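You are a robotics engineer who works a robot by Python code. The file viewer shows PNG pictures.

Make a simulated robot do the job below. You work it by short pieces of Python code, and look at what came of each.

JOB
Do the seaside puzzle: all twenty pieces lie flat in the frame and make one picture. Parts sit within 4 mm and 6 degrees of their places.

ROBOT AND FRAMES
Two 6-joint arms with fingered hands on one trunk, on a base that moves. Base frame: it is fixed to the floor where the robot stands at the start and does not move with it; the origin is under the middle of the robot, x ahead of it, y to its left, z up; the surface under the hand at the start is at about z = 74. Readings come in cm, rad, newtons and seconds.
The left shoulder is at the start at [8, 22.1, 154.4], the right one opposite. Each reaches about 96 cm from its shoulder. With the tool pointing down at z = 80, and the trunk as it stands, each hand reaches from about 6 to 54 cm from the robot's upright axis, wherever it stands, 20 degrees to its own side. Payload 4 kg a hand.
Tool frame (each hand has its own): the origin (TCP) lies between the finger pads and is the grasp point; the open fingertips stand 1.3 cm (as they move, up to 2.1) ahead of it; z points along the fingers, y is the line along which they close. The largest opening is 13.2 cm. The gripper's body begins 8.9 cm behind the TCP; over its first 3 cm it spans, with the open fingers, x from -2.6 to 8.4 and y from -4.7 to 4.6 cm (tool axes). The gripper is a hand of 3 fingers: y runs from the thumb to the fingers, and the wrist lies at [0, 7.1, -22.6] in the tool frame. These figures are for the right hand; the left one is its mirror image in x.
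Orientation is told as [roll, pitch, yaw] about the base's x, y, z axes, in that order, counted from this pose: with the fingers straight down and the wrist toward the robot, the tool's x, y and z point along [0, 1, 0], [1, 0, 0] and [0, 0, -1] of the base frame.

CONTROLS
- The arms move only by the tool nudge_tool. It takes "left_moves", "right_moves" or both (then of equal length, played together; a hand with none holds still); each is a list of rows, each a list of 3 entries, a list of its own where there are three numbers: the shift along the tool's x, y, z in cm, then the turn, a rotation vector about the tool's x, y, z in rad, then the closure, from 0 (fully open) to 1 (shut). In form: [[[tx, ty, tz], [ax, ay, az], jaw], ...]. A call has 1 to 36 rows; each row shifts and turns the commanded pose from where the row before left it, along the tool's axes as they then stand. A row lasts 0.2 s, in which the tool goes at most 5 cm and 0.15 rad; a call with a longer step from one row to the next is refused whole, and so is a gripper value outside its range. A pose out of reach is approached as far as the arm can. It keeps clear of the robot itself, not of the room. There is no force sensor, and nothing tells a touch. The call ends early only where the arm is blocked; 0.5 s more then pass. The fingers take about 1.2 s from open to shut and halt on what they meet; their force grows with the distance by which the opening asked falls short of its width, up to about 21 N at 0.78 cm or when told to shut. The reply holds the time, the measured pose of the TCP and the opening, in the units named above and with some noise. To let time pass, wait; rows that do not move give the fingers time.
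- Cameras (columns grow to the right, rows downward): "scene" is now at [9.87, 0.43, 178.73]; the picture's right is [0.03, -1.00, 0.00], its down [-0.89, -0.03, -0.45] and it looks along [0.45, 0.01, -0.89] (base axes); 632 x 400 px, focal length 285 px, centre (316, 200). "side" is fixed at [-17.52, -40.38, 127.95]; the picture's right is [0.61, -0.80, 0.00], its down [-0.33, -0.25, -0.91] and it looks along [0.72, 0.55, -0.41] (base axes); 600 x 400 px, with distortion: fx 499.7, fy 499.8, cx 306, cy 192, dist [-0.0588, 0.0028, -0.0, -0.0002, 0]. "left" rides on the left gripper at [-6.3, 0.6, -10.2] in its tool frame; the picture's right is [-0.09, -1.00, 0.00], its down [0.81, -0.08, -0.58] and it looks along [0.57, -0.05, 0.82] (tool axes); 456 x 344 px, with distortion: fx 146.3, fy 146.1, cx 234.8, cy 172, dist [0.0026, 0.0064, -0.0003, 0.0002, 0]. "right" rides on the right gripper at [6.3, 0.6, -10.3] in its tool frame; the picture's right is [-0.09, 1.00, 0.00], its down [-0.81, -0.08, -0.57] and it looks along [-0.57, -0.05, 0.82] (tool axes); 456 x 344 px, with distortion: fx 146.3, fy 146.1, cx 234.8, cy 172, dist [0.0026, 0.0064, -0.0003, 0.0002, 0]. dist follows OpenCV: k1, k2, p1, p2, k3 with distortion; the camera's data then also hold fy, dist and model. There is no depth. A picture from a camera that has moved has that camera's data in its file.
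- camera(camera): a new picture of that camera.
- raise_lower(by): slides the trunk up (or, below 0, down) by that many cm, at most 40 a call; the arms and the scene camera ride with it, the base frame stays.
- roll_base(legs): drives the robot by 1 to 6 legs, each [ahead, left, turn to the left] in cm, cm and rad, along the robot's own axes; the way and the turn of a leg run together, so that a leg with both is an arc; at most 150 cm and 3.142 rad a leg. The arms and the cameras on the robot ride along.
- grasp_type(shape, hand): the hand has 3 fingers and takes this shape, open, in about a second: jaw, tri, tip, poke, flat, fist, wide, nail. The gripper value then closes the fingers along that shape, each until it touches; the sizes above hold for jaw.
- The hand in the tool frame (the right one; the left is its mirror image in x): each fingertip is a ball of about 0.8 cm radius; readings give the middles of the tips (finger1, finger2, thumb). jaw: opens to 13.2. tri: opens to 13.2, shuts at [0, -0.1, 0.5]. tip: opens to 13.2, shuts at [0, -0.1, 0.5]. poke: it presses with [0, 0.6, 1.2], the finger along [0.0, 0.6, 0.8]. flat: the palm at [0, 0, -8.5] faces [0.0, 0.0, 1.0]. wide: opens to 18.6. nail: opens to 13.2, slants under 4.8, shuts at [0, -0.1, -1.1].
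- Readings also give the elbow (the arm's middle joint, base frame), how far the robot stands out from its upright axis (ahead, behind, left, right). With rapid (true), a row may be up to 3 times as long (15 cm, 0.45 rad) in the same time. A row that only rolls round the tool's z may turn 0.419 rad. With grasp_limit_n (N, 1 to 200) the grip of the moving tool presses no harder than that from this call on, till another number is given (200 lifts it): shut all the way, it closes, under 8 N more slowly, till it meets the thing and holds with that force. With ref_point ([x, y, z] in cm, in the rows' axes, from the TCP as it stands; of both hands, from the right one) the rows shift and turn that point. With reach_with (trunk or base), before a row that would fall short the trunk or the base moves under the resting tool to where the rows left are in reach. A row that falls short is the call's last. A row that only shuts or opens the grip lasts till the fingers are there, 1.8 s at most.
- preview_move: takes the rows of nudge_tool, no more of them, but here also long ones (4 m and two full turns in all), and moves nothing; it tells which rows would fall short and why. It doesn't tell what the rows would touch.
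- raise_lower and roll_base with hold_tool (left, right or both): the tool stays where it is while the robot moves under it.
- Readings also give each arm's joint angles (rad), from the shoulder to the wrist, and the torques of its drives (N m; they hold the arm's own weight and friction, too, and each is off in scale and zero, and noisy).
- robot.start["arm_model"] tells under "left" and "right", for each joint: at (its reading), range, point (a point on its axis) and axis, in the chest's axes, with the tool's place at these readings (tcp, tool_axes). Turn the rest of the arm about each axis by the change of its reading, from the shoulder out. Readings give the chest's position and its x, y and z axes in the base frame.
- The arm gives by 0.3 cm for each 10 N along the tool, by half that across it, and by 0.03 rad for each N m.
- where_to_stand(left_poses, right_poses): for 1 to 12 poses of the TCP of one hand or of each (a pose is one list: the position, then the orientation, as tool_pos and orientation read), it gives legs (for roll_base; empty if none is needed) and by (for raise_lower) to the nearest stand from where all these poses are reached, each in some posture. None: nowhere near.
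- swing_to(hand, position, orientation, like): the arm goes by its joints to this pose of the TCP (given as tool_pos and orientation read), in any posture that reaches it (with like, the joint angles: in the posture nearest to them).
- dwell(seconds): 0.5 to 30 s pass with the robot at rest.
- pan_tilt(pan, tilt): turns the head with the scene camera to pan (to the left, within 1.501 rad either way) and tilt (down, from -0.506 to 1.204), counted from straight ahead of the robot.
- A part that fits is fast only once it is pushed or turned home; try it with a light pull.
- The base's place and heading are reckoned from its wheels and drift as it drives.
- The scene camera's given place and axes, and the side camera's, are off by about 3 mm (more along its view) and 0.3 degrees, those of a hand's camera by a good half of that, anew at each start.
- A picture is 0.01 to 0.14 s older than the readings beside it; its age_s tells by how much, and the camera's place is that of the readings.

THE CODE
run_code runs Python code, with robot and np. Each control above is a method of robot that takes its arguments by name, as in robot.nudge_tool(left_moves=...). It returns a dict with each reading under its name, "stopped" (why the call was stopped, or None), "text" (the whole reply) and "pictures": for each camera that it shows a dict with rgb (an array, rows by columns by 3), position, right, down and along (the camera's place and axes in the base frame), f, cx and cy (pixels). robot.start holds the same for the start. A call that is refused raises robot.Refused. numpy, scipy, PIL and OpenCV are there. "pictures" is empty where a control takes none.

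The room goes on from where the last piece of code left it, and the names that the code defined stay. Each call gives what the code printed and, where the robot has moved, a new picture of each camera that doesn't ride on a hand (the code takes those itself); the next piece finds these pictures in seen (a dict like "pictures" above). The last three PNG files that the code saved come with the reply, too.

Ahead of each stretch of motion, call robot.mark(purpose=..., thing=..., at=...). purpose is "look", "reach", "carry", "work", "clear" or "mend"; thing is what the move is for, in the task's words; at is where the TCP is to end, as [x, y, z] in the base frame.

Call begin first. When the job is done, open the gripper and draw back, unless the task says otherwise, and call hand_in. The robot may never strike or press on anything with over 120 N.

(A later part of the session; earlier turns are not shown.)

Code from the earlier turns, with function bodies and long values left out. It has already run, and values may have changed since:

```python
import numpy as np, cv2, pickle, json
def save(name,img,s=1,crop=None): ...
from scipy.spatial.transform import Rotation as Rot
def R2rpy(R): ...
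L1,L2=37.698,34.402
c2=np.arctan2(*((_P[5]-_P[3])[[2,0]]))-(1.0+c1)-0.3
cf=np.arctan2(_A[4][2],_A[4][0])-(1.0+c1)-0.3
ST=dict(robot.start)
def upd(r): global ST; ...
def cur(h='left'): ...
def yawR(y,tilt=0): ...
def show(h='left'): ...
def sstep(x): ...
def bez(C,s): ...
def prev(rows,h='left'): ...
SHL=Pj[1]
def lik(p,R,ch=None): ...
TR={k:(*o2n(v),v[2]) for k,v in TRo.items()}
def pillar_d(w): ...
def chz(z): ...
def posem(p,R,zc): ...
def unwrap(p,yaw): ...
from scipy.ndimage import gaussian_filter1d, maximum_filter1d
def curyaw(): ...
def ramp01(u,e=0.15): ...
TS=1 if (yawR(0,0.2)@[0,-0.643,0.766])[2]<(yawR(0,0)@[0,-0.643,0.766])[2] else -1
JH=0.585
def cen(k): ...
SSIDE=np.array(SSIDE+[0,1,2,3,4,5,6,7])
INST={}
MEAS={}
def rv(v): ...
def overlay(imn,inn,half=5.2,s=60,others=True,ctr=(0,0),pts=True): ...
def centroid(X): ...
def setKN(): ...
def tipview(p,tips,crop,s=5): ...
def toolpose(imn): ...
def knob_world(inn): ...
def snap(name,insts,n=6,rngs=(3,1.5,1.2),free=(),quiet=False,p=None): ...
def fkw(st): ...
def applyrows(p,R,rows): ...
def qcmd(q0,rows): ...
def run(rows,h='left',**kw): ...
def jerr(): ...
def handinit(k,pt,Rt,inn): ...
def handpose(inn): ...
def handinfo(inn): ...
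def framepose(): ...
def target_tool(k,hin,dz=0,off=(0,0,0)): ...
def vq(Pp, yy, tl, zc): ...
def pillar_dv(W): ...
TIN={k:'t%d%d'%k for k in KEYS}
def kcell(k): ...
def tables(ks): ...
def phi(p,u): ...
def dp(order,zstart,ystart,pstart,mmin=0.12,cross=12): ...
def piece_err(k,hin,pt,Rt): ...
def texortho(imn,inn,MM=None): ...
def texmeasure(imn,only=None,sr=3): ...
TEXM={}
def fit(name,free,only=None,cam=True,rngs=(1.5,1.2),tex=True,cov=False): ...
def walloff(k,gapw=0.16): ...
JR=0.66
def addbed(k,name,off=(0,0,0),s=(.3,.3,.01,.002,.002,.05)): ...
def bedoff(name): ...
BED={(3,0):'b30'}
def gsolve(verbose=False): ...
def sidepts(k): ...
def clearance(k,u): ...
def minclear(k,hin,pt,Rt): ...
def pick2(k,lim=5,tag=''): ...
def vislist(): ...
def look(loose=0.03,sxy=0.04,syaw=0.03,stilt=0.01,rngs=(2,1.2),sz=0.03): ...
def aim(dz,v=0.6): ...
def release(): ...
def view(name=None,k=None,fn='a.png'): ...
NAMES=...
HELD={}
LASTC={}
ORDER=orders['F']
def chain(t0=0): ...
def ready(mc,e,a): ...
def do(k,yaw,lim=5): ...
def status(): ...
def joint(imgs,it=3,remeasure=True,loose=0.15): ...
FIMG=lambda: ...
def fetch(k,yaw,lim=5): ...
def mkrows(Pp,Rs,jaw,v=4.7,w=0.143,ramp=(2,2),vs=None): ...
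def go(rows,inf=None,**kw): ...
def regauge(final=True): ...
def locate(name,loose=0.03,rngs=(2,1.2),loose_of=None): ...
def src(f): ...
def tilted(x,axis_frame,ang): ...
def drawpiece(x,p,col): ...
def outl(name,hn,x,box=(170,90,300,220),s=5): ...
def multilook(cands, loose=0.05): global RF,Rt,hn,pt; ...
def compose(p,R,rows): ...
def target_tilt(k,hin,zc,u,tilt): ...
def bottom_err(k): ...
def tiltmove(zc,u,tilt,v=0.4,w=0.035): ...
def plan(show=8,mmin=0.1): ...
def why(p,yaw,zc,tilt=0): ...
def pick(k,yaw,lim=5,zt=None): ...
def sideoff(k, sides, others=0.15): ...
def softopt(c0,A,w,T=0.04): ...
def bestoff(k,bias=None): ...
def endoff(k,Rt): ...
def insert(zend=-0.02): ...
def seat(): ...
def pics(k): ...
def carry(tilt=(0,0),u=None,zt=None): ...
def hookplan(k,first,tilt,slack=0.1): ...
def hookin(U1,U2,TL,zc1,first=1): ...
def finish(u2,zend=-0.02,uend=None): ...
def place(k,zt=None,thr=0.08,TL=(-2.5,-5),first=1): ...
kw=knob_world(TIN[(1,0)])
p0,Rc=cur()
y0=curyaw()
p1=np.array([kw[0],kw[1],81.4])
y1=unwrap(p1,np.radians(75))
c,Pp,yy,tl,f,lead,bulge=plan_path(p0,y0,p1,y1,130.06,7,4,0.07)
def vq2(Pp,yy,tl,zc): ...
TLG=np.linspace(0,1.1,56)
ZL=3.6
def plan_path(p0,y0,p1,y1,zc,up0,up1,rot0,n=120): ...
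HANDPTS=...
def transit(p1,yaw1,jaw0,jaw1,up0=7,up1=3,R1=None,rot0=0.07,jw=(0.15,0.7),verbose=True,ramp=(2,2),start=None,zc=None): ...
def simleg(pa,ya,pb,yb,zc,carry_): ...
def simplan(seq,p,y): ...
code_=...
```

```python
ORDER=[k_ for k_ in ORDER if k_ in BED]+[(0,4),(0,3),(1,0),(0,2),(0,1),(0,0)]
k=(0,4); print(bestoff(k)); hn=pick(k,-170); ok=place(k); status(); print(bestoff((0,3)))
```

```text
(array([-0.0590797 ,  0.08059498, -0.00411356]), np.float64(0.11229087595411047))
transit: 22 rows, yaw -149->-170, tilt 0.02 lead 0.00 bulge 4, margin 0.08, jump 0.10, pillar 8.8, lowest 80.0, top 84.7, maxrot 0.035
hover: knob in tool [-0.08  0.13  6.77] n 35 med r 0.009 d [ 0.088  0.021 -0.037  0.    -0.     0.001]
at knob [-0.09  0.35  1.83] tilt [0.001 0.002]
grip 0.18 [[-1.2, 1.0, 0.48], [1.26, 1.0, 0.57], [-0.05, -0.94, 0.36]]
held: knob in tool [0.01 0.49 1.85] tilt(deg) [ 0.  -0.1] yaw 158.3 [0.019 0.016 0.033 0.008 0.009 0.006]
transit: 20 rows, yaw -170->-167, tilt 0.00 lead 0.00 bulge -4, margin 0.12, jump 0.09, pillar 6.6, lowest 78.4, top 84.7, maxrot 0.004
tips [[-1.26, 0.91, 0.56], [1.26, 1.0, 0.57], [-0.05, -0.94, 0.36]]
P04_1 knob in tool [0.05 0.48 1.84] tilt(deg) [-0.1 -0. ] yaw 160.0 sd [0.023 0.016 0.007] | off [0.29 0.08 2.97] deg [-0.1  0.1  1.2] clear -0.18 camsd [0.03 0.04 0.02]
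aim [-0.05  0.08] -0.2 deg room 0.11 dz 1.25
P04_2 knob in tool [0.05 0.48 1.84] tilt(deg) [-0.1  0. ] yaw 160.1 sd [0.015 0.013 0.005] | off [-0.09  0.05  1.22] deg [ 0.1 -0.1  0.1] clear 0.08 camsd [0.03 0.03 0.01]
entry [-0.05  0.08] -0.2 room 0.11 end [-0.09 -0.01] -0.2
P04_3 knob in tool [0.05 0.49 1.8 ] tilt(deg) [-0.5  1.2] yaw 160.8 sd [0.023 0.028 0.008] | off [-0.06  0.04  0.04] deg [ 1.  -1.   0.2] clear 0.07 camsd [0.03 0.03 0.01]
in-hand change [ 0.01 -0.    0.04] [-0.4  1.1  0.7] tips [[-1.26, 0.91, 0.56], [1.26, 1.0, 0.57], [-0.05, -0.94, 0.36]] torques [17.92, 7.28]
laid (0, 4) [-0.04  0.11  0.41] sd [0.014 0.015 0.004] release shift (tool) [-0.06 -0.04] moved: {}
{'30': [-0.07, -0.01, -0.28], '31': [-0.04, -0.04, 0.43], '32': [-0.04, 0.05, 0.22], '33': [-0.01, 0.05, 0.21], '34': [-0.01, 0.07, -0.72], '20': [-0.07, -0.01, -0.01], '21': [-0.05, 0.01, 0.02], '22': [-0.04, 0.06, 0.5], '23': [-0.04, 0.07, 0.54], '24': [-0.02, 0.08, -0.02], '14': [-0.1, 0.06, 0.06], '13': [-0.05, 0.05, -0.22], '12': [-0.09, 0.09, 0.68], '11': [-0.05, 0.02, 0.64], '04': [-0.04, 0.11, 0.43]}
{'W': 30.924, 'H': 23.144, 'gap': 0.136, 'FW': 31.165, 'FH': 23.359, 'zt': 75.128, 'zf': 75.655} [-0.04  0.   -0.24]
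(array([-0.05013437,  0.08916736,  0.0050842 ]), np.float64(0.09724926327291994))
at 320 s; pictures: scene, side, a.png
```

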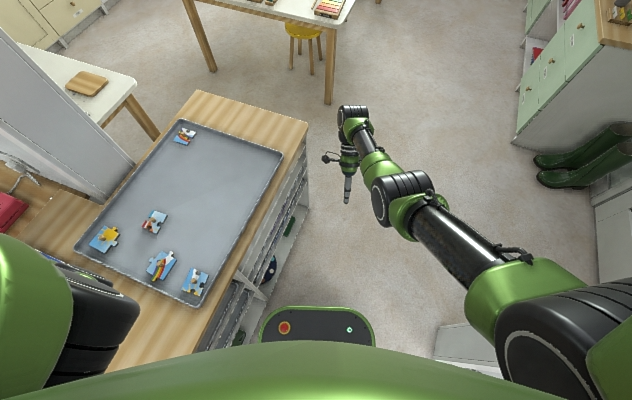

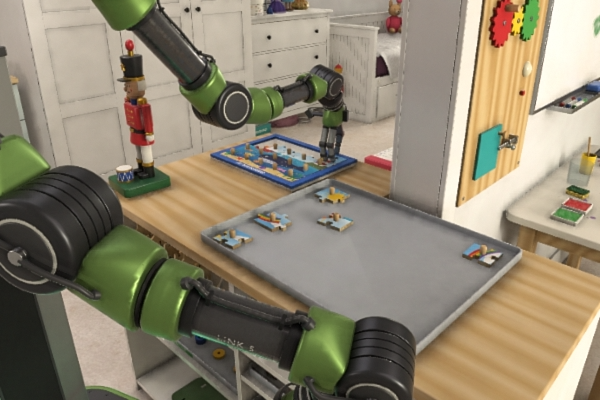

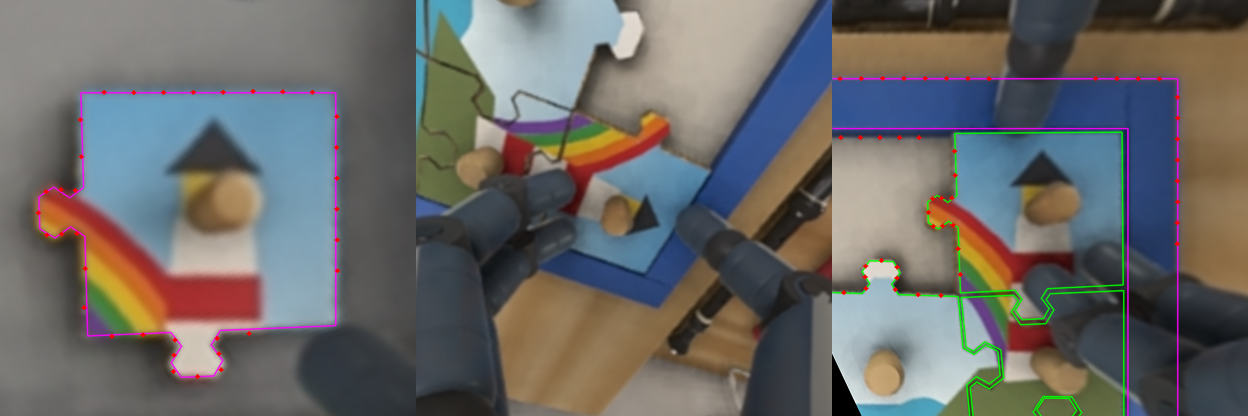

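```python
k=(0,3); kw=knob_world(TIN[k]); print(why([*kw[:2],81.4],-185,123),why([*kw[:2],77],-185,123))
hn=pick(k,-185,zt=123)
p1,R1=target_tilt(k,HELD['hin'],2.9,bestoff(k)[0],(0,0)); rows,inf=transit(p1,R2rpy(R1)[2],1,1,up0=7.5,up1=5,R1=R1,ramp=(3,2)); print(inf,prev(rows))
```

```text
{'q': [0.29, 0.9, 0.0, 0.81, -0.59, -1.34, -2.12], 'dd': np.float64(68.9), 'Ez': np.float64(102.8), 'm': np.float64(0.26)} {'q': [0.29, 0.91, 0.0, 0.67, -0.61, -1.22, -2.04], 'dd': np.float64(70.2), 'Ez': np.float64(103.0), 'm': np.float64(0.13)}
transit: 18 rows, yaw -169->-185, tilt 0.00 lead 0.00 bulge -16, margin 0.19, jump 0.10, pillar 6.7, lowest 80.2, top 88.5, maxrot 0.023
t 326.0 left [69.27, -18.91, 81.59] [0.006, 0.002, 3.053] open 5.35 q [0.295, 0.873, 0.0, 0.892, -0.583, -1.368, -2.136] chest [8.63, 43.41, 122.91]
hover: knob in tool [-0.01 -0.03  6.63] n 37 med r 0.014 d [-0.049 -0.006  0.038 -0.001  0.001 -0.   ]
at knob [-0.15  0.22  1.75] tilt [ 0.004 -0.003]
grip 0.58 [[-1.22, 1.1, 0.52], [1.25, 0.79, 0.54], [0.01, -1.01, 0.3]]
held: knob in tool [-0.12  0.4   1.68] tilt(deg) [-0.1  0.2] yaw -92.0 [0.019 0.018 0.036 0.01  0.01  0.007]
transit: 36 rows, yaw -185->83, tilt 0.92 lead -0.45 bulge -16, margin 0.08, jump 0.23, pillar 6.6, lowest 77.8, top 87.4, maxrot 0.187
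{'m': np.float64(0.08474575193818765), 'jump': np.float64(0.2307382482931244), 'pil': np.float64(6.587954037376049), 'zmin': np.float64(77.8441656792988), 'ok': np.False_} every row is in reach
left fingertips at the last pose, as now bent (base frame): [[97.8, 40.1, 80.0], [95.4, 40.0, 80.0], [96.4, 38.2, 80.2]]
at 330 s; pictures: scene, side
```

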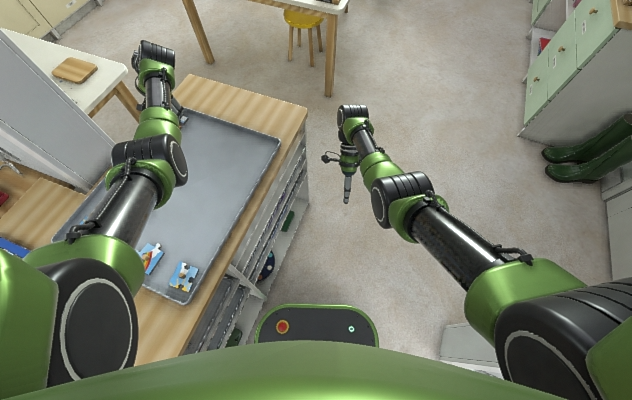

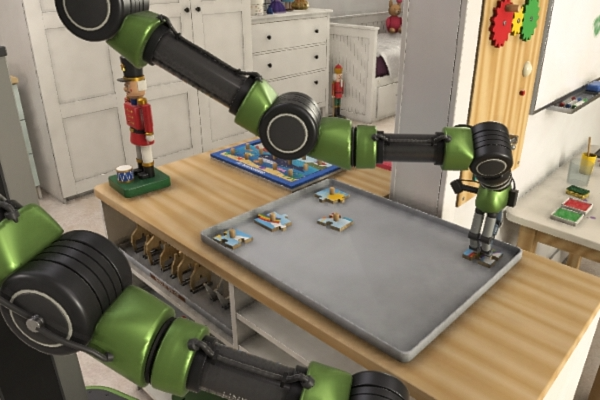

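```python
def trace(rows,every=2):
    p,R=cur(); zc=ST['chest position'][2]; low=np.array([[4.6*np.cos(t),4.6*np.sin(t),2.8] for t in np.linspace(0,2*np.pi,12)]); qp=None
    for i,r in enumerate(rows):
        p,R=compose(p,R,[r]); m,q=posem(p,R,zc); s_=lik(p,R,chz(zc))
        if i%every==every-1: print(i,p.round(1),'tilt %.2f'%np.arccos(-R[2,2]),'low %.1f'%(p+np.r_[low,HANDPTS]@R.T)[:,2].min(),'m %.2f'%m,q.round(2)[[0,1,3,4,5,6]],'E',s_[1].round(0),'dq %.2f'%(0 if qp is None else np.abs(q-qp).max()),'pil %.0f'%pillar_d(p))
        qp=q
ZL=4.8
rows,inf=transit(p1+[0,0,0.3],R2rpy(R1)[2],1,1,up0=7.5,up1=6.5,R1=R1,ramp=(3,2)); print(inf,prev(rows)); trace(rows)
```

```text
transit: 36 rows, yaw -185->83, tilt 0.96 lead -0.45 bulge -16, margin 0.08, jump 0.24, pillar 6.6, lowest 77.9, top 89.6, maxrot 0.189
{'m': np.float64(0.07966681115783025), 'jump': np.float64(0.2396429774517128), 'pil': np.float64(6.594133485705241), 'zmin': np.float64(77.90806029794629), 'ok': np.False_} every row is in reach
left fingertips at the last pose, as now bent (base frame): [[97.8, 40.1, 80.3], [95.4, 40.0, 80.3], [96.4, 38.2, 80.5]]
1 [ 69.5 -18.5  80. ] tilt 0.00 low 77.2 m 0.26 [ 0.3   0.89  0.81 -0.6  -1.33 -2.08] E [ 46.  12. 102.] dq 0.13 pil 12
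3 [ 67.5 -10.9  82. ] tilt 0.09 low 78.8 m 0.41 [ 0.31  0.61  1.36 -0.66 -1.6  -2.02] E [43. 18. 94.] dq 0.28 pil 12
5 [66.2 -1.8 83.3] tilt 0.20 low 79.7 m 0.24 [ 0.36  0.39  1.75 -0.73 -1.77 -1.92] E [41. 25. 90.] dq 0.18 pil 14
7 [66.4  7.4 84.2] tilt 0.28 low 80.3 m 0.14 [ 0.46  0.23  2.02 -0.78 -1.86 -1.85] E [39. 31. 87.] dq 0.12 pil 16
9 [68.6 16.3 85. ] tilt 0.32 low 80.9 m 0.09 [ 0.62  0.13  2.17 -0.81 -1.9  -1.82] E [38. 34. 86.] dq 0.09 pil 15
11 [73.2 24.3 85.6] tilt 0.37 low 81.4 m 0.09 [ 0.83  0.13  2.18 -0.81 -1.89 -1.78] E [39. 36. 86.] dq 0.10 pil 16
13 [79.9 30.8 86.3] tilt 0.44 low 81.9 m 0.13 [ 1.01  0.22  2.07 -0.8  -1.86 -1.67] E [43. 36. 87.] dq 0.09 pil 19
15 [87.8 35.5 87.3] tilt 0.56 low 82.5 m 0.19 [ 1.15  0.35  1.88 -0.77 -1.82 -1.44] E [48. 36. 89.] dq 0.14 pil 24
17 [94.6 38.3 88.3] tilt 0.74 low 83.2 m 0.22 [ 1.23  0.46  1.71 -0.69 -1.79 -1.07] E [51. 37. 91.] dq 0.19 pil 27
19 [96.6 39.  89.1] tilt 0.88 low 83.8 m 0.19 [ 1.26  0.47  1.69 -0.53 -1.82 -0.71] E [52. 38. 91.] dq 0.17 pil 28
21 [96.7 39.  89.5] tilt 0.95 low 84.3 m 0.12 [ 1.3   0.47  1.71 -0.3  -1.89 -0.38] E [52. 39. 91.] dq 0.16 pil 28
23 [96.7 39.  89.6] tilt 0.96 low 84.2 m 0.08 [ 1.36  0.48  1.71 -0.04 -1.93 -0.05] E [52. 40. 91.] dq 0.17 pil 28
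25 [96.7 39.  89.4] tilt 0.96 low 84.0 m 0.11 [ 1.41  0.47  1.71  0.23 -1.9   0.28] E [52. 41. 91.] dq 0.17 pil 28
27 [96.7 39.  88.8] tilt 0.91 low 83.6 m 0.18 [ 1.45  0.46  1.69  0.47 -1.82  0.61] E [52. 42. 91.] dq 0.16 pil 28
29 [96.7 39.  87.7] tilt 0.79 low 82.5 m 0.25 [ 1.48  0.48  1.63  0.65 -1.76  0.94] E [52. 42. 92.] dq 0.17 pil 28
31 [96.7 39.  85.8] tilt 0.52 low 81.1 m 0.24 [ 1.48  0.58  1.47  0.72 -1.77  1.27] E [55. 43. 94.] dq 0.16 pil 28
33 [96.7 39.  83.2] tilt 0.16 low 79.7 m 0.17 [ 1.47  0.78  1.1   0.72 -1.84  1.48] E [60. 43. 99.] dq 0.22 pil 28
35 [96.7 39.  80.6] tilt 0.00 low 77.8 m 0.21 [ 1.47  0.9   0.79  0.7  -1.8   1.49] E [ 63.  43. 103.] dq 0.11 pil 28
at 330 s; pictures: scene, side
```

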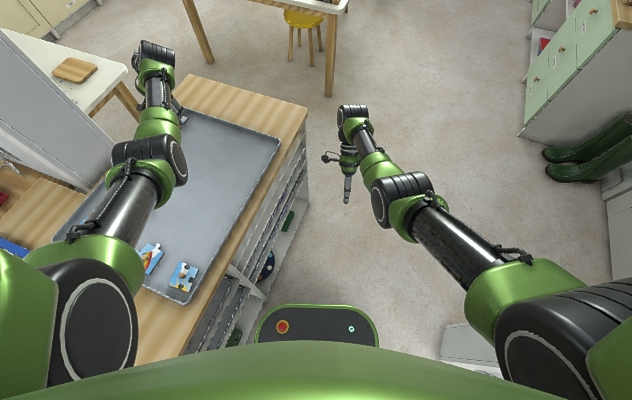

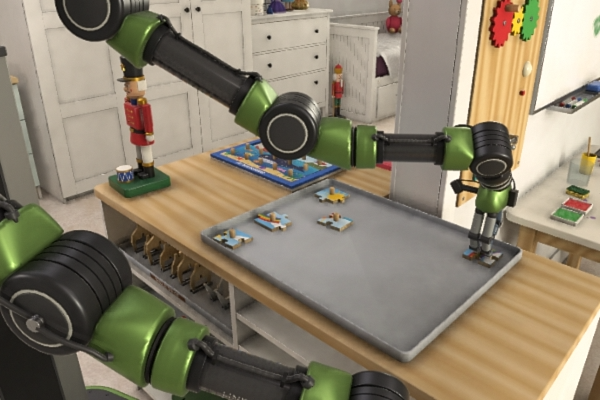

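```python
robot.mark(purpose='carry',thing=NAMES[k]+' piece to its place in the frame',at=(p1-[0,0,2.9]).round(1).tolist())
go(rows); show(); print(ST['left_fingertips']); assert ST['left_opening']>0.05
pt,Rt,mc,e,a=look(sxy=0.08,syaw=0.06,stilt=0.04); print(bestoff(k)); pics(k)
```

```text
t 337.7 left [96.58, 39.12, 80.73] [0.0, -0.002, 1.454] open 0.52 q [1.475, 0.881, 0.0, 0.848, 0.707, -1.824, 1.511] chest [8.8, 43.68, 122.79]
[[-1.22, 1.1, 0.52], [1.14, 0.75, 0.43], [0.01, -1.01, 0.3]]
P03_1 knob in tool [-0.12  0.44  1.68] tilt(deg) [-0.5  0.3] yaw -92.2 sd [0.04  0.029 0.018] | off [-0.21  0.2   3.5 ] deg [-0.4 -0.4  0.1] clear -0.08 camsd [0.02 0.03 0.02]
(array([-0.01696156,  0.09396517,  0.00487402]), np.float64(0.10740697983797323))
at 338 s; pictures: scene, side, a.png
```

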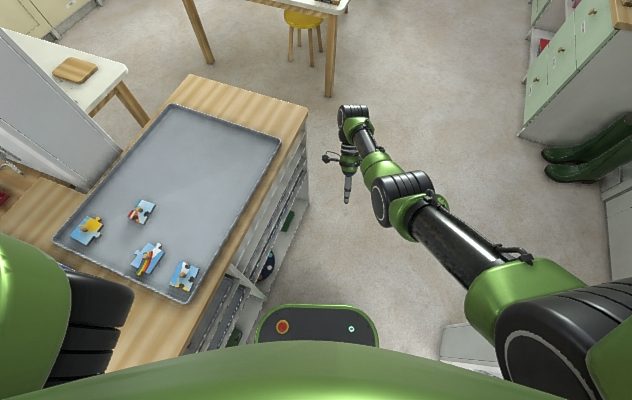

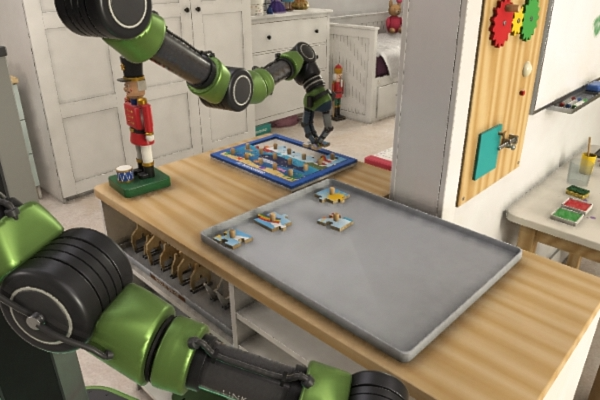

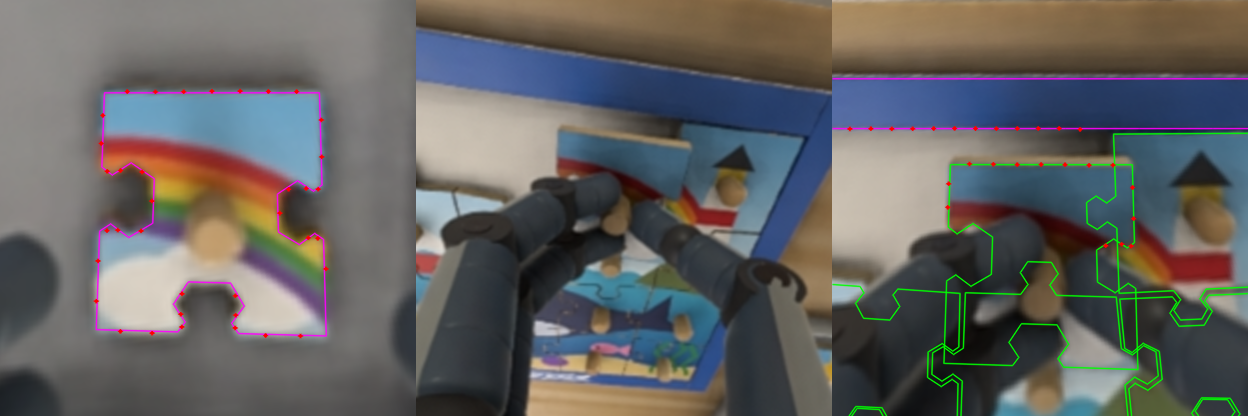

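```python
aim(1.25); pt,Rt,mc,e,a=look(loose=0.015,sxy=0.02,syaw=0.012); print(bestoff(k),ready(mc,e,a)); status(); print(posem(*cur(),ST['chest position'][2])[0], ST['chest position'])
hn=HELD['hin']; name=HELD['img']
save('a.png',np.hstack([outl(name,hn,INST[hn]['x'],box=(170,85,310,215),s=5),cv2.resize(overlay(name,'F',half=8,s=40,ctr=cen(k)),(650,650))]))
```

```text
aim [-0.02  0.09] 0.3 deg room 0.11 dz 1.25
P03_2 knob in tool [-0.11  0.44  1.68] tilt(deg) [-0.5  0.3] yaw -92.2 sd [0.018 0.015 0.008] | off [-0.04  0.15  1.22] deg [ 0.2 -0.2  0.4] clear 0.06 camsd [0.02 0.03 0.02]
(array([-0.00895105,  0.09637575,  0.00463216]), np.float64(0.11015490356966423)) True
{'30': [-0.07, -0.01, -0.28], '31': [-0.04, -0.04, 0.43], '32': [-0.04, 0.05, 0.22], '33': [-0.01, 0.05, 0.21], '34': [-0.01, 0.07, -0.73], '20': [-0.06, -0.0, 0.05], '21': [-0.05, 0.01, 0.02], '22': [-0.04, 0.06, 0.5], '23': [-0.04, 0.07, 0.53], '24': [-0.02, 0.08, -0.02], '14': [-0.1, 0.06, 0.05], '13': [-0.01, 0.06, -0.06], '12': [-0.09, 0.09, 0.68], '11': [-0.01, 0.02, 0.49], '04': [0.01, 0.1, 0.38]}
{'W': 30.924, 'H': 23.145, 'gap': 0.136, 'FW': 31.164, 'FH': 23.358, 'zt': 75.128, 'zf': 75.655} [-0.04  0.   -0.24]
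0.19377236970861703 [8.79, 43.68, 122.79]
at 339 s; pictures: scene, side, a.png
```

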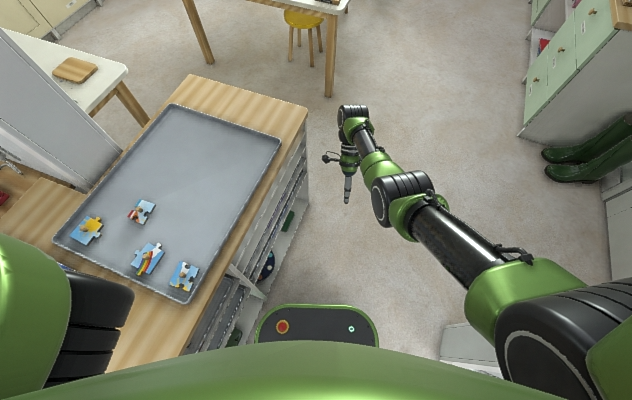

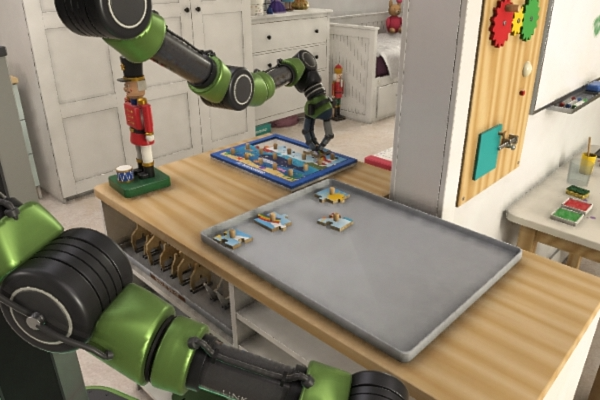

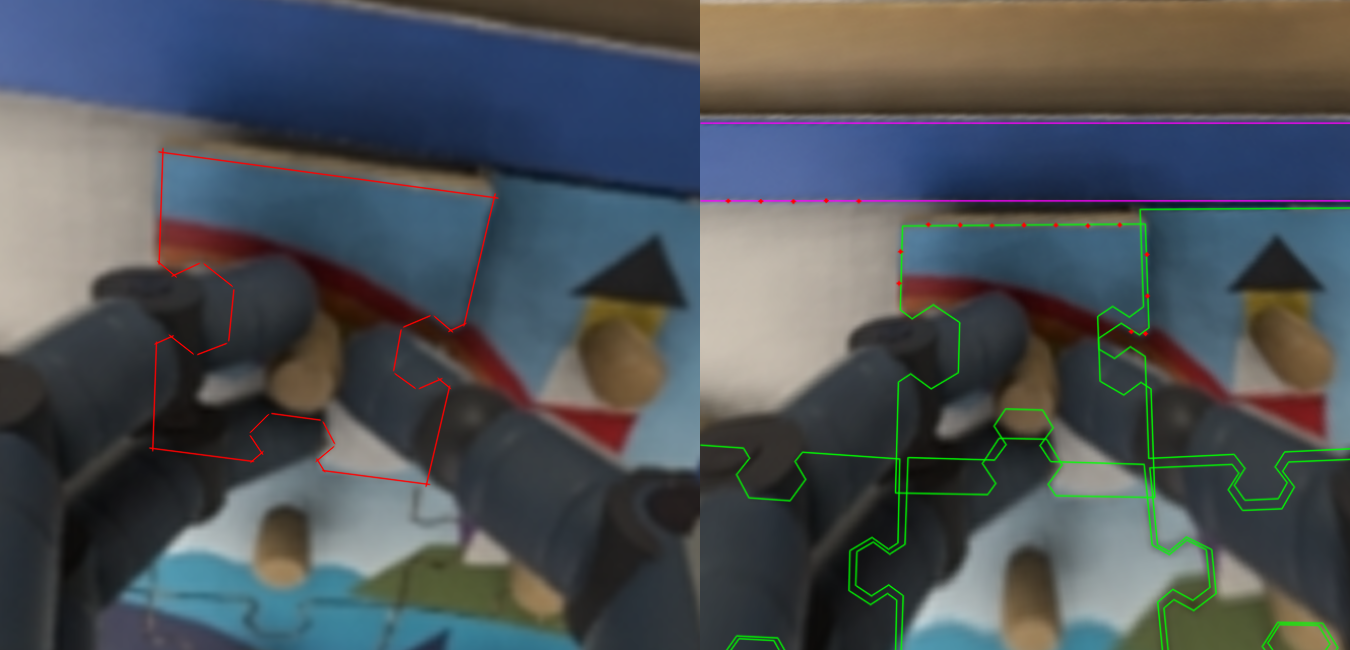

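```python
keep={n:INST[n]['x'].copy() for n in BED.values()}
pt,Rt,mc,e,a=look(loose=0.06,sxy=0.03,syaw=0.015); name=HELD['img']; c=LASTC[name]
for kk in [(0,4),(1,3),(1,4),(1,2),(1,1)]:
    n=BED[kk]; print(kk,bedoff(n).round(2),len(MEAS.get((name,n),{'r':[]})['r']),len(TEXM[(name,n)]['r']) if (name,n) in TEXM and 'r' in TEXM[(name,n)] else (name,n) in TEXM)
print(bestoff(k)); m=MEAS[(name,'F')]; print({int(s_):(int((SSIDE[m['si']]==s_).sum()),m['r'][SSIDE[m['si']]==s_].mean().round(3)) for s_ in np.unique(np.array(SSIDE)[m['si']])})
```

```text
P03_3 knob in tool [-0.11  0.44  1.68] tilt(deg) [-0.5  0.3] yaw -92.3 sd [0.024 0.018 0.009] | off [-0.03  0.14  1.21] deg [ 0.2 -0.2  0.4] clear 0.06 camsd [0.03 0.04 0.02]
(0, 4) [0.05 0.1  0.42] 0 26
(1, 3) [0.03 0.07 0.01] 0 12
(1, 4) [-0.1   0.06  0.05] 0 False
(1, 2) [-0.09  0.09  0.68] 0 False
(1, 1) [-0.    0.02  0.43] 18 9
(array([0.01839615, 0.0991147 , 0.00383865]), np.float64(0.1149910985243308))
{0: (7, np.float64(0.001)), 3: (17, np.float64(0.005)), 4: (17, np.float64(0.004)), 5: (1, np.float64(-0.054)), 6: (9, np.float64(0.007))}
at 339 s; pictures: none, as the robot has not moved
```

```python
ok=seat(); pics(k); status(); print(bestoff((0,2)),bestoff((1,0)))
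```

```text
entry [0.02 0.1 ] 0.2 room 0.11 end [-0.08  0.12] 0.5
P03_4 knob in tool [-0.12  0.45  1.66] tilt(deg) [0.7 0.1] yaw -92.1 sd [0.035 0.038 0.021] | off [-0.07  0.14  0.01] deg [0.3 1.6 0.7] clear 0.02 camsd [0.03 0.03 0.02]
in-hand change [ 0.01 -0.01  0.02] [ 1.2 -0.2  0.2] tips [[-1.22, 1.1, 0.52], [1.14, 0.75, 0.43], [0.01, -1.01, 0.3]] torques [21.25, 7.35]
laid (0, 3) [0.01 0.05 0.18] sd [0.024 0.039 0.006] release shift (tool) [-0.07 -0.1 ] moved: {}
{'30': [-0.06, -0.01, -0.26], '31': [-0.02, -0.04, 0.45], '32': [-0.03, 0.05, 0.23], '33': [0.01, 0.05, 0.23], '34': [0.02, 0.07, -0.51], '20': [-0.04, -0.01, 0.04], '21': [-0.03, 0.0, -0.0], '22': [-0.02, 0.06, 0.46], '23': [-0.01, 0.05, 0.84], '24': [0.0, 0.08, -0.12], '14': [-0.07, 0.07, 0.12], '13': [-0.03, 0.11, 0.29], '12': [-0.06, 0.1, 1.05], '11': [0.01, 0.03, 0.44], '04': [0.02, 0.11, 0.5], '03': [-0.0, 0.06, 0.15]}
{'W': 30.929, 'H': 23.148, 'gap': 0.136, 'FW': 31.154, 'FH': 23.348, 'zt': 75.128, 'zf': 75.667} [-0.04 -0.   -0.25]
(array([-0.01402153,  0.11234011, -0.00162853]), np.float64(0.0898308513237386)) (array([-0.01814391,  0.01668051,  0.00348366]), np.float64(0.10768131188903968))
at 342 s; pictures: scene, side, a.png
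```

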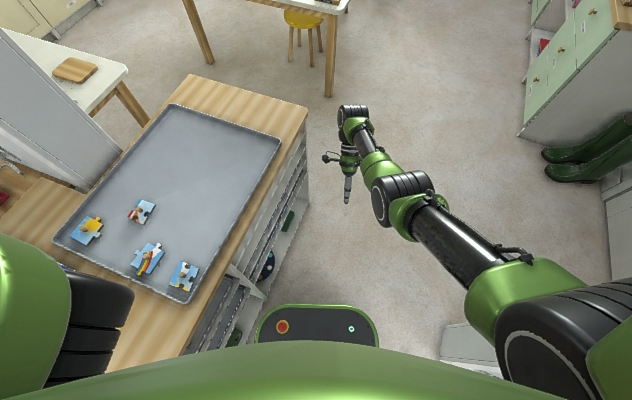

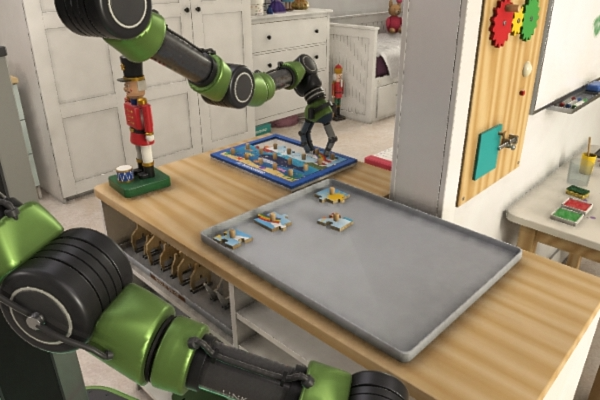

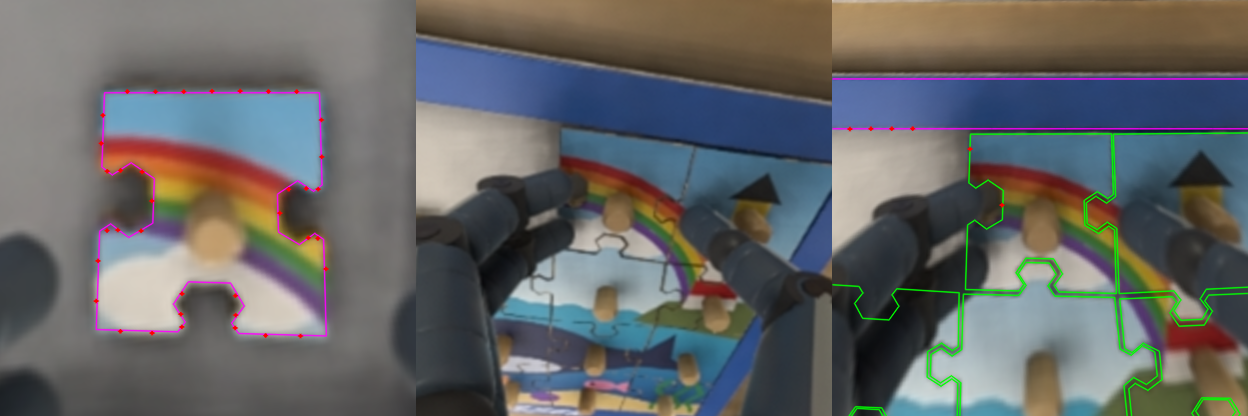

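```python
k=(1,0); kw=knob_world(TIN[k]); p,Rc=cur()
rows,inf=transit([kw[0],kw[1],81.4],np.radians(85),JR,JH,up0=0,up1=4,jw=(0.3,0.8),start=(p+[0,0,6.2],Rc),zc=129); print(inf); assert inf['ok']
upd(robot.raise_lower(by=6.2)); show()
robot.mark(purpose='reach',thing=NAMES[k]+' piece in the tray',at=[round(float(kw[0]),1),round(float(kw[1]),1),77.0])
rows,inf=transit([kw[0],kw[1],81.4],np.radians(85),JR,JH,up0=0,up1=4,jw=(0.3,0.8)); go(rows,inf)
hn=pick2(k)
p1,R1=target_tilt(k,HELD['hin'],2.9,bestoff(k)[0],(0,0)); rows,inf=transit(p1,R2rpy(R1)[2],1,1,up0=7.5,up1=5,R1=R1,ramp=(3,2)); print(inf,prev(rows)); trace(rows,3)
```

```text
transit: 12 rows, yaw 84->85, tilt 0.00 lead 0.00 bulge 0, margin 0.13, jump 0.07, pillar 5.5, lowest 82.3, top 84.5, maxrot 0.003
{'m': np.float64(0.12602684152128196), 'jump': np.float64(0.06653556593777199), 'pil': np.float64(5.536966667476179), 'zmin': np.float64(82.28456792287014), 'ok': np.True_}
t 343.7 left [96.64, 39.13, 83.48] [0.013, -0.011, 1.465] open 4.53 q [1.47, 0.901, 0.0, 0.714, 0.682, -1.738, 1.456] chest [8.61, 43.53, 128.83]
transit: 12 rows, yaw 84->85, tilt 0.00 lead 0.00 bulge 0, margin 0.12, jump 0.07, pillar 5.5, lowest 82.2, top 84.5, maxrot 0.003
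hover: knob in tool [-0.16  0.15  6.46] n 34 med r 0.018 d [-0.043  0.016  0.116  0.001  0.     0.001]
at knob [0.01 0.32 1.85] tilt [0.    0.006]
grip 0.19 [[-1.18, 1.11, 0.61], [1.18, 0.78, 0.5], [-0.01, -0.84, 0.53]]
held: knob in tool [-0.08  0.44  1.82] tilt(deg) [-0.  -0.2] yaw 88.0 [0.021 0.019 0.038 0.01  0.01  0.007]
transit: 33 rows, yaw 85->-97, tilt 0.94 lead 0.00 bulge 0, margin 0.08, jump 0.18, pillar 8.7, lowest 78.7, top 88.5, maxrot 0.142
{'m': np.float64(0.08068394542057233), 'jump': np.float64(0.18148139238893735), 'pil': np.float64(8.712022328749773), 'zmin': np.float64(78.68466671960022), 'ok': np.True_} every row is in reach
left fingertips at the last pose, as now bent (base frame): [[93.3, 58.0, 80.0], [95.7, 58.0, 80.1], [94.7, 59.8, 80.2]]
2 [65.4 13.9 81.5] tilt 0.09 low 78.3 m 0.33 [ 0.89  0.06  1.98  0.68 -1.67  2.05] E [37. 37. 92.] dq 0.10 pil 18
5 [67.2 16.6 84.3] tilt 0.40 low 80.0 m 0.30 [ 1.   -0.04  2.12  0.79 -1.71  1.6 ] E [34. 39. 91.] dq 0.16 pil 17
8 [69.5 20.3 86.4] tilt 0.69 low 81.4 m 0.27 [ 1.12 -0.12  2.21  0.77 -1.74  1.11] E [31. 41. 91.] dq 0.16 pil 16
11 [73.1 25.8 87.7] tilt 0.87 low 82.4 m 0.19 [ 1.22 -0.13  2.24  0.57 -1.81  0.66] E [31. 41. 91.] dq 0.14 pil 18
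14 [77.3 32.5 88.3] tilt 0.93 low 82.9 m 0.10 [ 1.28 -0.05  2.21  0.24 -1.9   0.27] E [33. 40. 91.] dq 0.13 pil 22
17 [82.  39.7 88.5] tilt 0.94 low 83.2 m 0.09 [ 1.34  0.05  2.1  -0.12 -1.91 -0.14] E [37. 40. 92.] dq 0.14 pil 28
20 [86.5 46.7 88.4] tilt 0.89 low 83.1 m 0.18 [ 1.39  0.17  1.93 -0.45 -1.82 -0.54] E [42. 40. 93.] dq 0.13 pil 35
23 [90.1 52.4 87.5] tilt 0.71 low 82.4 m 0.25 [ 1.45  0.33  1.7  -0.66 -1.75 -0.95] E [47. 41. 95.] dq 0.14 pil 41
26 [92.3 55.7 85.8] tilt 0.39 low 81.4 m 0.28 [ 1.5   0.53  1.41 -0.72 -1.73 -1.34] E [54. 43. 98.] dq 0.12 pil 44
29 [93.6 57.8 83.6] tilt 0.08 low 80.4 m 0.33 [ 1.54  0.72  1.03 -0.71 -1.63 -1.67] E [ 59.  45. 103.] dq 0.12 pil 46
32 [94.4 59.  80.5] tilt 0.00 low 77.7 m 0.30 [ 1.57  0.76  0.87 -0.67 -1.43 -1.85] E [ 60.  46. 105.] dq 0.05 pil 48
at 350 s; pictures: scene, side
```

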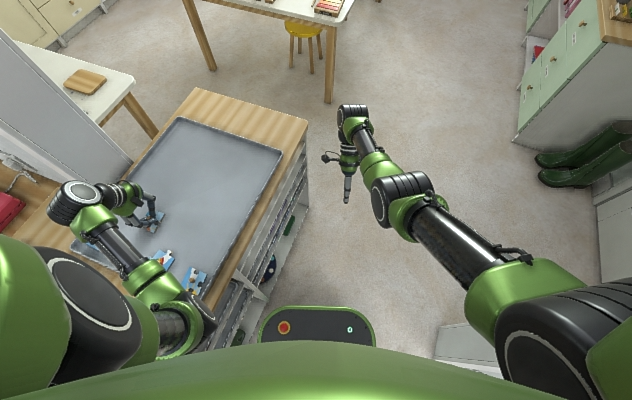

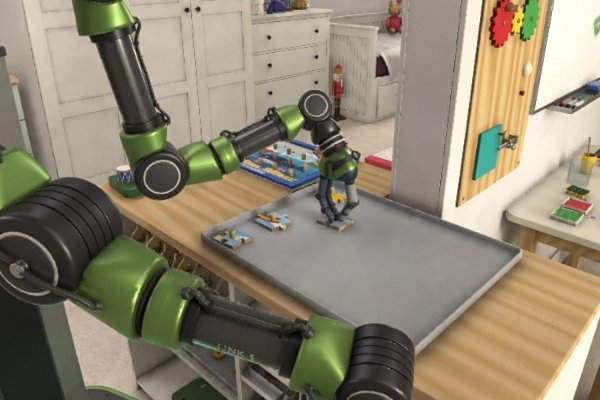

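```python
exec(src(carry).replace('return look()','return look(sxy=0.06,syaw=0.05,stilt=0.025,loose=0.04)'))
ok=place(k); status(); print(bestoff((0,2)))
```

```text
transit: 33 rows, yaw 85->-97, tilt 0.94 lead 0.00 bulge 0, margin 0.08, jump 0.18, pillar 8.7, lowest 78.7, top 88.5, maxrot 0.142
tips [[-1.22, 1.11, 0.47], [1.14, 0.73, 0.45], [-0.01, -0.84, 0.53]]
P10_1 knob in tool [-0.08  0.5   1.82] tilt(deg) [0.  0.2] yaw 88.1 sd [0.027 0.021 0.01 ] | off [ 0.17 -0.08  3.12] deg [0.7 0.1 0.1] clear -0.12 camsd [0.03 0.02 0.02]
aim [-0.06  0.03] -0.1 deg room 0.10 dz 1.25
P10_2 knob in tool [-0.08  0.51  1.82] tilt(deg) [0.  0.2] yaw 88.1 sd [0.017 0.013 0.006] | off [-0.    0.03  1.21] deg [-0.  -0.1  0.2] clear 0.06 camsd [0.02 0.01 0.01]
entry [-0.06  0.03] -0.1 room 0.10 end [-0.   -0.03] -0.2
P10_3 knob in tool [-0.08  0.51  1.81] tilt(deg) [0.2 1. ] yaw 88.5 sd [0.034 0.04  0.017] | off [-0.07 -0.02  0.03] deg [ 0.7 -0.2  0.1] clear 0.07 camsd [0.02 0.02 0.01]
in-hand change [0.01 0.   0.01] [0.2 0.7 0.4] tips [[-1.22, 1.11, 0.47], [1.14, 0.73, 0.45], [-0.01, -0.84, 0.53]] torques [20.8, 7.12]
laid (1, 0) [-0.15  0.05  0.21] sd [0.016 0.032 0.006] release shift (tool) [-0.08 -0.07] moved: {}
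{'30': [-0.06, -0.01, -0.24], '31': [-0.04, -0.03, 0.42], '32': [-0.04, 0.06, 0.26], '33': [-0.01, 0.06, 0.22], '34': [0.01, 0.08, -0.44], '20': [-0.1, 0.03, 0.36], '21': [-0.05, 0.03, 0.13], '22': [-0.02, 0.06, 0.58], '23': [-0.03, 0.07, 0.72], '24': [-0.03, 0.08, -0.01], '14': [-0.09, 0.08, 0.29], '13': [-0.09, 0.12, 0.5], '12': [-0.04, 0.09, 0.02], '11': [-0.07, 0.04, 0.51], '04': [-0.04, 0.12, 0.58], '03': [-0.07, 0.05, 0.19], '10': [-0.15, 0.05, 0.17]}
{'W': 30.933, 'H': 23.151, 'gap': 0.137, 'FW': 31.164, 'FH': 23.355, 'zt': 75.128, 'zf': 75.664} [-0.04 -0.   -0.25]
(array([-0.03603336,  0.07464194, -0.0060738 ]), np.float64(0.1104483756701456))
at 362 s; pictures: scene, side, a.png
```

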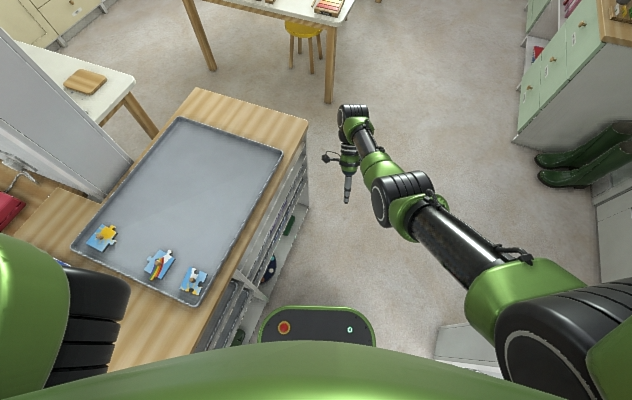

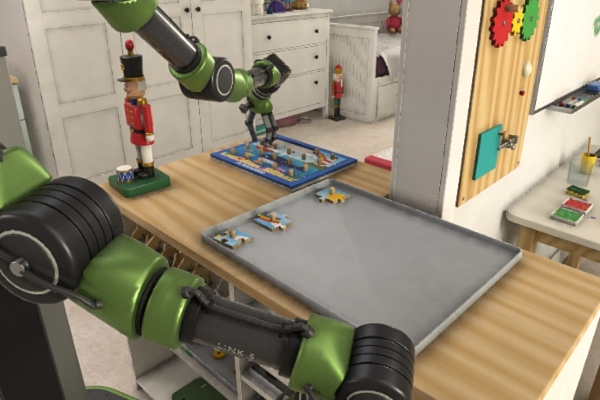

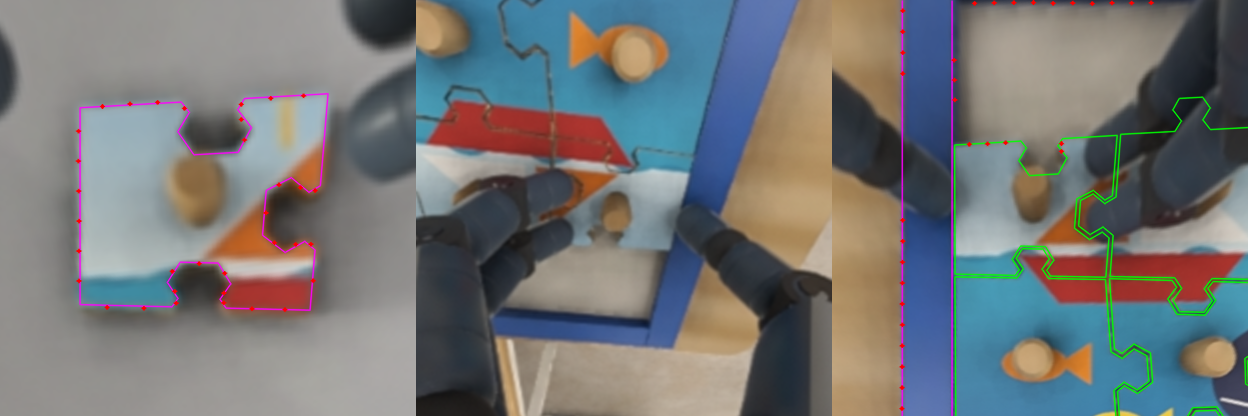

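```python
RELSH=np.array([-0.07,-0.07,0]); k=(0,2); tables([k,(0,1),(0,0)]); zc=ST['chest position'][2]; print(zc)
for yp in (70,72,74,76,78):
    a_=why([*TR[k][:2],81.4],yp,zc); b_=why([*TR[k][:2],77],yp,zc); c_=why([*kcell(k),77.35],yp+TR[k][2]-360,zc); print(yp,a_['m'],a_['q'][5],b_['m'],'|',c_['m'],c_['dd'],c_['q'])
for k_,ys in (((0,1),(-160,-155,-150,-145,-140)),((0,0),(-165,-160,-155,-150,-145))):
    for yp in ys:
        a_=why([*TR[k_][:2],81.4],yp,zc); b_=why([*TR[k_][:2],77],yp,zc); c_=why([*kcell(k_),77.35],yp+TR[k_][2],zc); print(k_,yp,a_['m'],a_['q'],b_['m'],'|',c_['m'],c_['dd'],c_['q'])
```

```text
128.95
70 0.05 -1.95 0.15 | 0.11 70.4 [1.35, 0.83, 0.0, 0.65, -0.69, -1.31, -1.75]
72 0.07 -1.93 0.18 | 0.09 70.6 [1.35, 0.85, 0.0, 0.62, -0.69, -1.33, -1.71]
74 0.1 -1.91 0.2 | 0.07 70.8 [1.35, 0.87, 0.0, 0.59, -0.7, -1.34, -1.67]
76 0.12 -1.89 0.22 | 0.05 71.0 [1.35, 0.88, 0.0, 0.56, -0.7, -1.35, -1.63]
78 0.14 -1.87 0.25 | 0.02 71.3 [1.35, 0.9, 0.0, 0.52, -0.71, -1.36, -1.59]
(0, 1) -160 0.08 [0.25, -0.53, 0.0, 2.48, -0.72, -1.81, -1.89] 0.2 | -0.01 67.8 [1.53, 0.69, 0.0, 0.91, -0.08, -0.91, -3.01]
(0, 1) -155 0.09 [0.25, -0.51, 0.0, 2.47, -0.74, -1.87, -1.83] 0.21 | 0.11 67.9 [1.52, 0.7, 0.0, 0.9, -0.16, -0.92, -2.89]
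(0, 1) -150 0.08 [0.25, -0.49, 0.0, 2.46, -0.75, -1.93, -1.78] 0.19 | 0.23 68.0 [1.51, 0.71, 0.0, 0.89, -0.24, -0.93, -2.77]
(0, 1) -145 0.02 [0.25, -0.47, 0.0, 2.45, -0.77, -1.99, -1.73] 0.13 | 0.33 68.2 [1.5, 0.71, 0.0, 0.87, -0.31, -0.95, -2.65]
(0, 1) -140 -0.04 [0.26, -0.45, 0.0, 2.44, -0.78, -2.04, -1.67] 0.07 | 0.31 68.4 [1.49, 0.73, 0.0, 0.85, -0.37, -0.98, -2.53]
(0, 0) -165 0.41 [0.88, 0.18, 0.0, 1.83, -0.46, -1.48, -2.46] 0.4 | -0.03 69.6 [1.62, 0.79, 0.0, 0.74, -0.07, -0.83, -3.03]
(0, 0) -160 0.42 [0.87, 0.2, 0.0, 1.81, -0.51, -1.52, -2.38] 0.4 | 0.1 69.7 [1.61, 0.79, 0.0, 0.73, -0.15, -0.84, -2.9]
(0, 0) -155 0.43 [0.86, 0.21, 0.0, 1.8, -0.55, -1.56, -2.31] 0.41 | 0.17 69.8 [1.6, 0.8, 0.0, 0.71, -0.23, -0.85, -2.78]
(0, 0) -150 0.41 [0.85, 0.22, 0.0, 1.78, -0.59, -1.6, -2.23] 0.42 | 0.15 70.0 [1.59, 0.81, 0.0, 0.69, -0.31, -0.87, -2.65]
(0, 0) -145 0.36 [0.85, 0.24, 0.0, 1.76, -0.63, -1.64, -2.16] 0.43 | 0.13 70.2 [1.58, 0.83, 0.0, 0.67, -0.38, -0.89, -2.53]
at 362 s; pictures: none, as the robot has not moved
```

```python
k=(0,2); hn=pick(k,72.5); ok=place(k); status(); print(bestoff((0,1)))
```

```text
transit: 32 rows, yaw -97->73, tilt 0.96 lead 0.00 bulge 4, margin 0.07, jump 0.19, pillar 20.9, lowest 80.9, top 88.7, maxrot 0.141
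hover: knob in tool [-0.16  0.05  6.41] n 37 med r 0.009 d [-0.128 -0.046  0.009 -0.001  0.001  0.   ]
at knob [-0.13  0.38  1.8 ] tilt [0.004 0.002]
grip 0.25 [[-1.17, 1.11, 0.56], [1.21, 0.9, 0.44], [0.01, -0.98, 0.37]]
held: knob in tool [-0.08  0.45  1.8 ] tilt(deg) [-0.2  0. ] yaw 96.8 [0.016 0.017 0.033 0.01  0.009 0.006]
transit: 33 rows, yaw 72->-106, tilt 0.94 lead 0.00 bulge 0, margin 0.08, jump 0.16, pillar 17.9, lowest 79.5, top 88.6, maxrot 0.138
tips [[-1.25, 0.91, 0.58], [1.18, 0.77, 0.48], [0.0, -0.87, 0.43]]
P02_1 knob in tool [-0.05  0.46  1.79] tilt(deg) [-0.2  0.9] yaw 99.2 sd [0.018 0.023 0.01 ] | off [0.1  0.15 2.97] deg [ 1.1 -0.1  2.1] clear -0.23 camsd [0.02 0.02 0.01]
aim [-0.04  0.07] -0.3 deg room 0.11 dz 1.25
P02_2 knob in tool [-0.05  0.45  1.79] tilt(deg) [-0.2  0.9] yaw 99.4 sd [0.013 0.014 0.006] | off [0.03 0.07 1.33] deg [ 0.1 -0.5 -0.2] clear 0.04 camsd [0.02 0.02 0.01]
entry [-0.04  0.07] -0.3 room 0.11 end [-0.01 -0.05] -0.1
P02_3 knob in tool [-0.05  0.45  1.8 ] tilt(deg) [-0.5  1.3] yaw 99.6 sd [0.02  0.035 0.011] | off [-0.03 -0.05 -0.05] deg [ 0.2  0.3 -0.1] clear 0.02 camsd [0.02 0.02 0.01]
in-hand change [-0.01 -0.   -0.01] [-0.3  0.4  0.2] tips [[-1.25, 0.91, 0.58], [1.18, 0.77, 0.48], [0.0, -0.87, 0.43]] torques [20.59, 7.34]
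laid (0, 2) [-0.07  0.   -0.31] sd [0.01  0.014 0.005] release shift (tool) [-0.05 -0.05] moved: {}
{'30': [-0.06, -0.02, -0.26], '31': [-0.04, -0.04, 0.43], '32': [-0.04, 0.05, 0.28], '33': [-0.0, 0.06, 0.25], '34': [0.02, 0.08, -0.41], '20': [-0.08, -0.0, 0.33], '21': [-0.05, 0.0, 0.09], '22': [-0.02, 0.06, 0.62], '23': [-0.01, 0.06, 0.64], '24': [-0.01, 0.1, 0.28], '14': [-0.08, 0.07, 0.38], '13': [-0.08, 0.1, 0.28], '12': [-0.02, 0.02, -0.79], '11': [-0.07, 0.02, 0.51], '04': [-0.05, 0.09, 0.41], '03': [-0.05, 0.04, 0.27], '10': [-0.14, 0.03, 0.0], '02': [-0.07, -0.0, -0.29]}
{'W': 30.939, 'H': 23.155, 'gap': 0.137, 'FW': 31.156, 'FH': 23.348, 'zt': 75.123, 'zf': 75.662} [-0.04 -0.   -0.25]
(array([-0.04190755,  0.03931746, -0.00304078]), np.float64(0.10825903940578893))
at 385 s; pictures: scene, side, a.png
```

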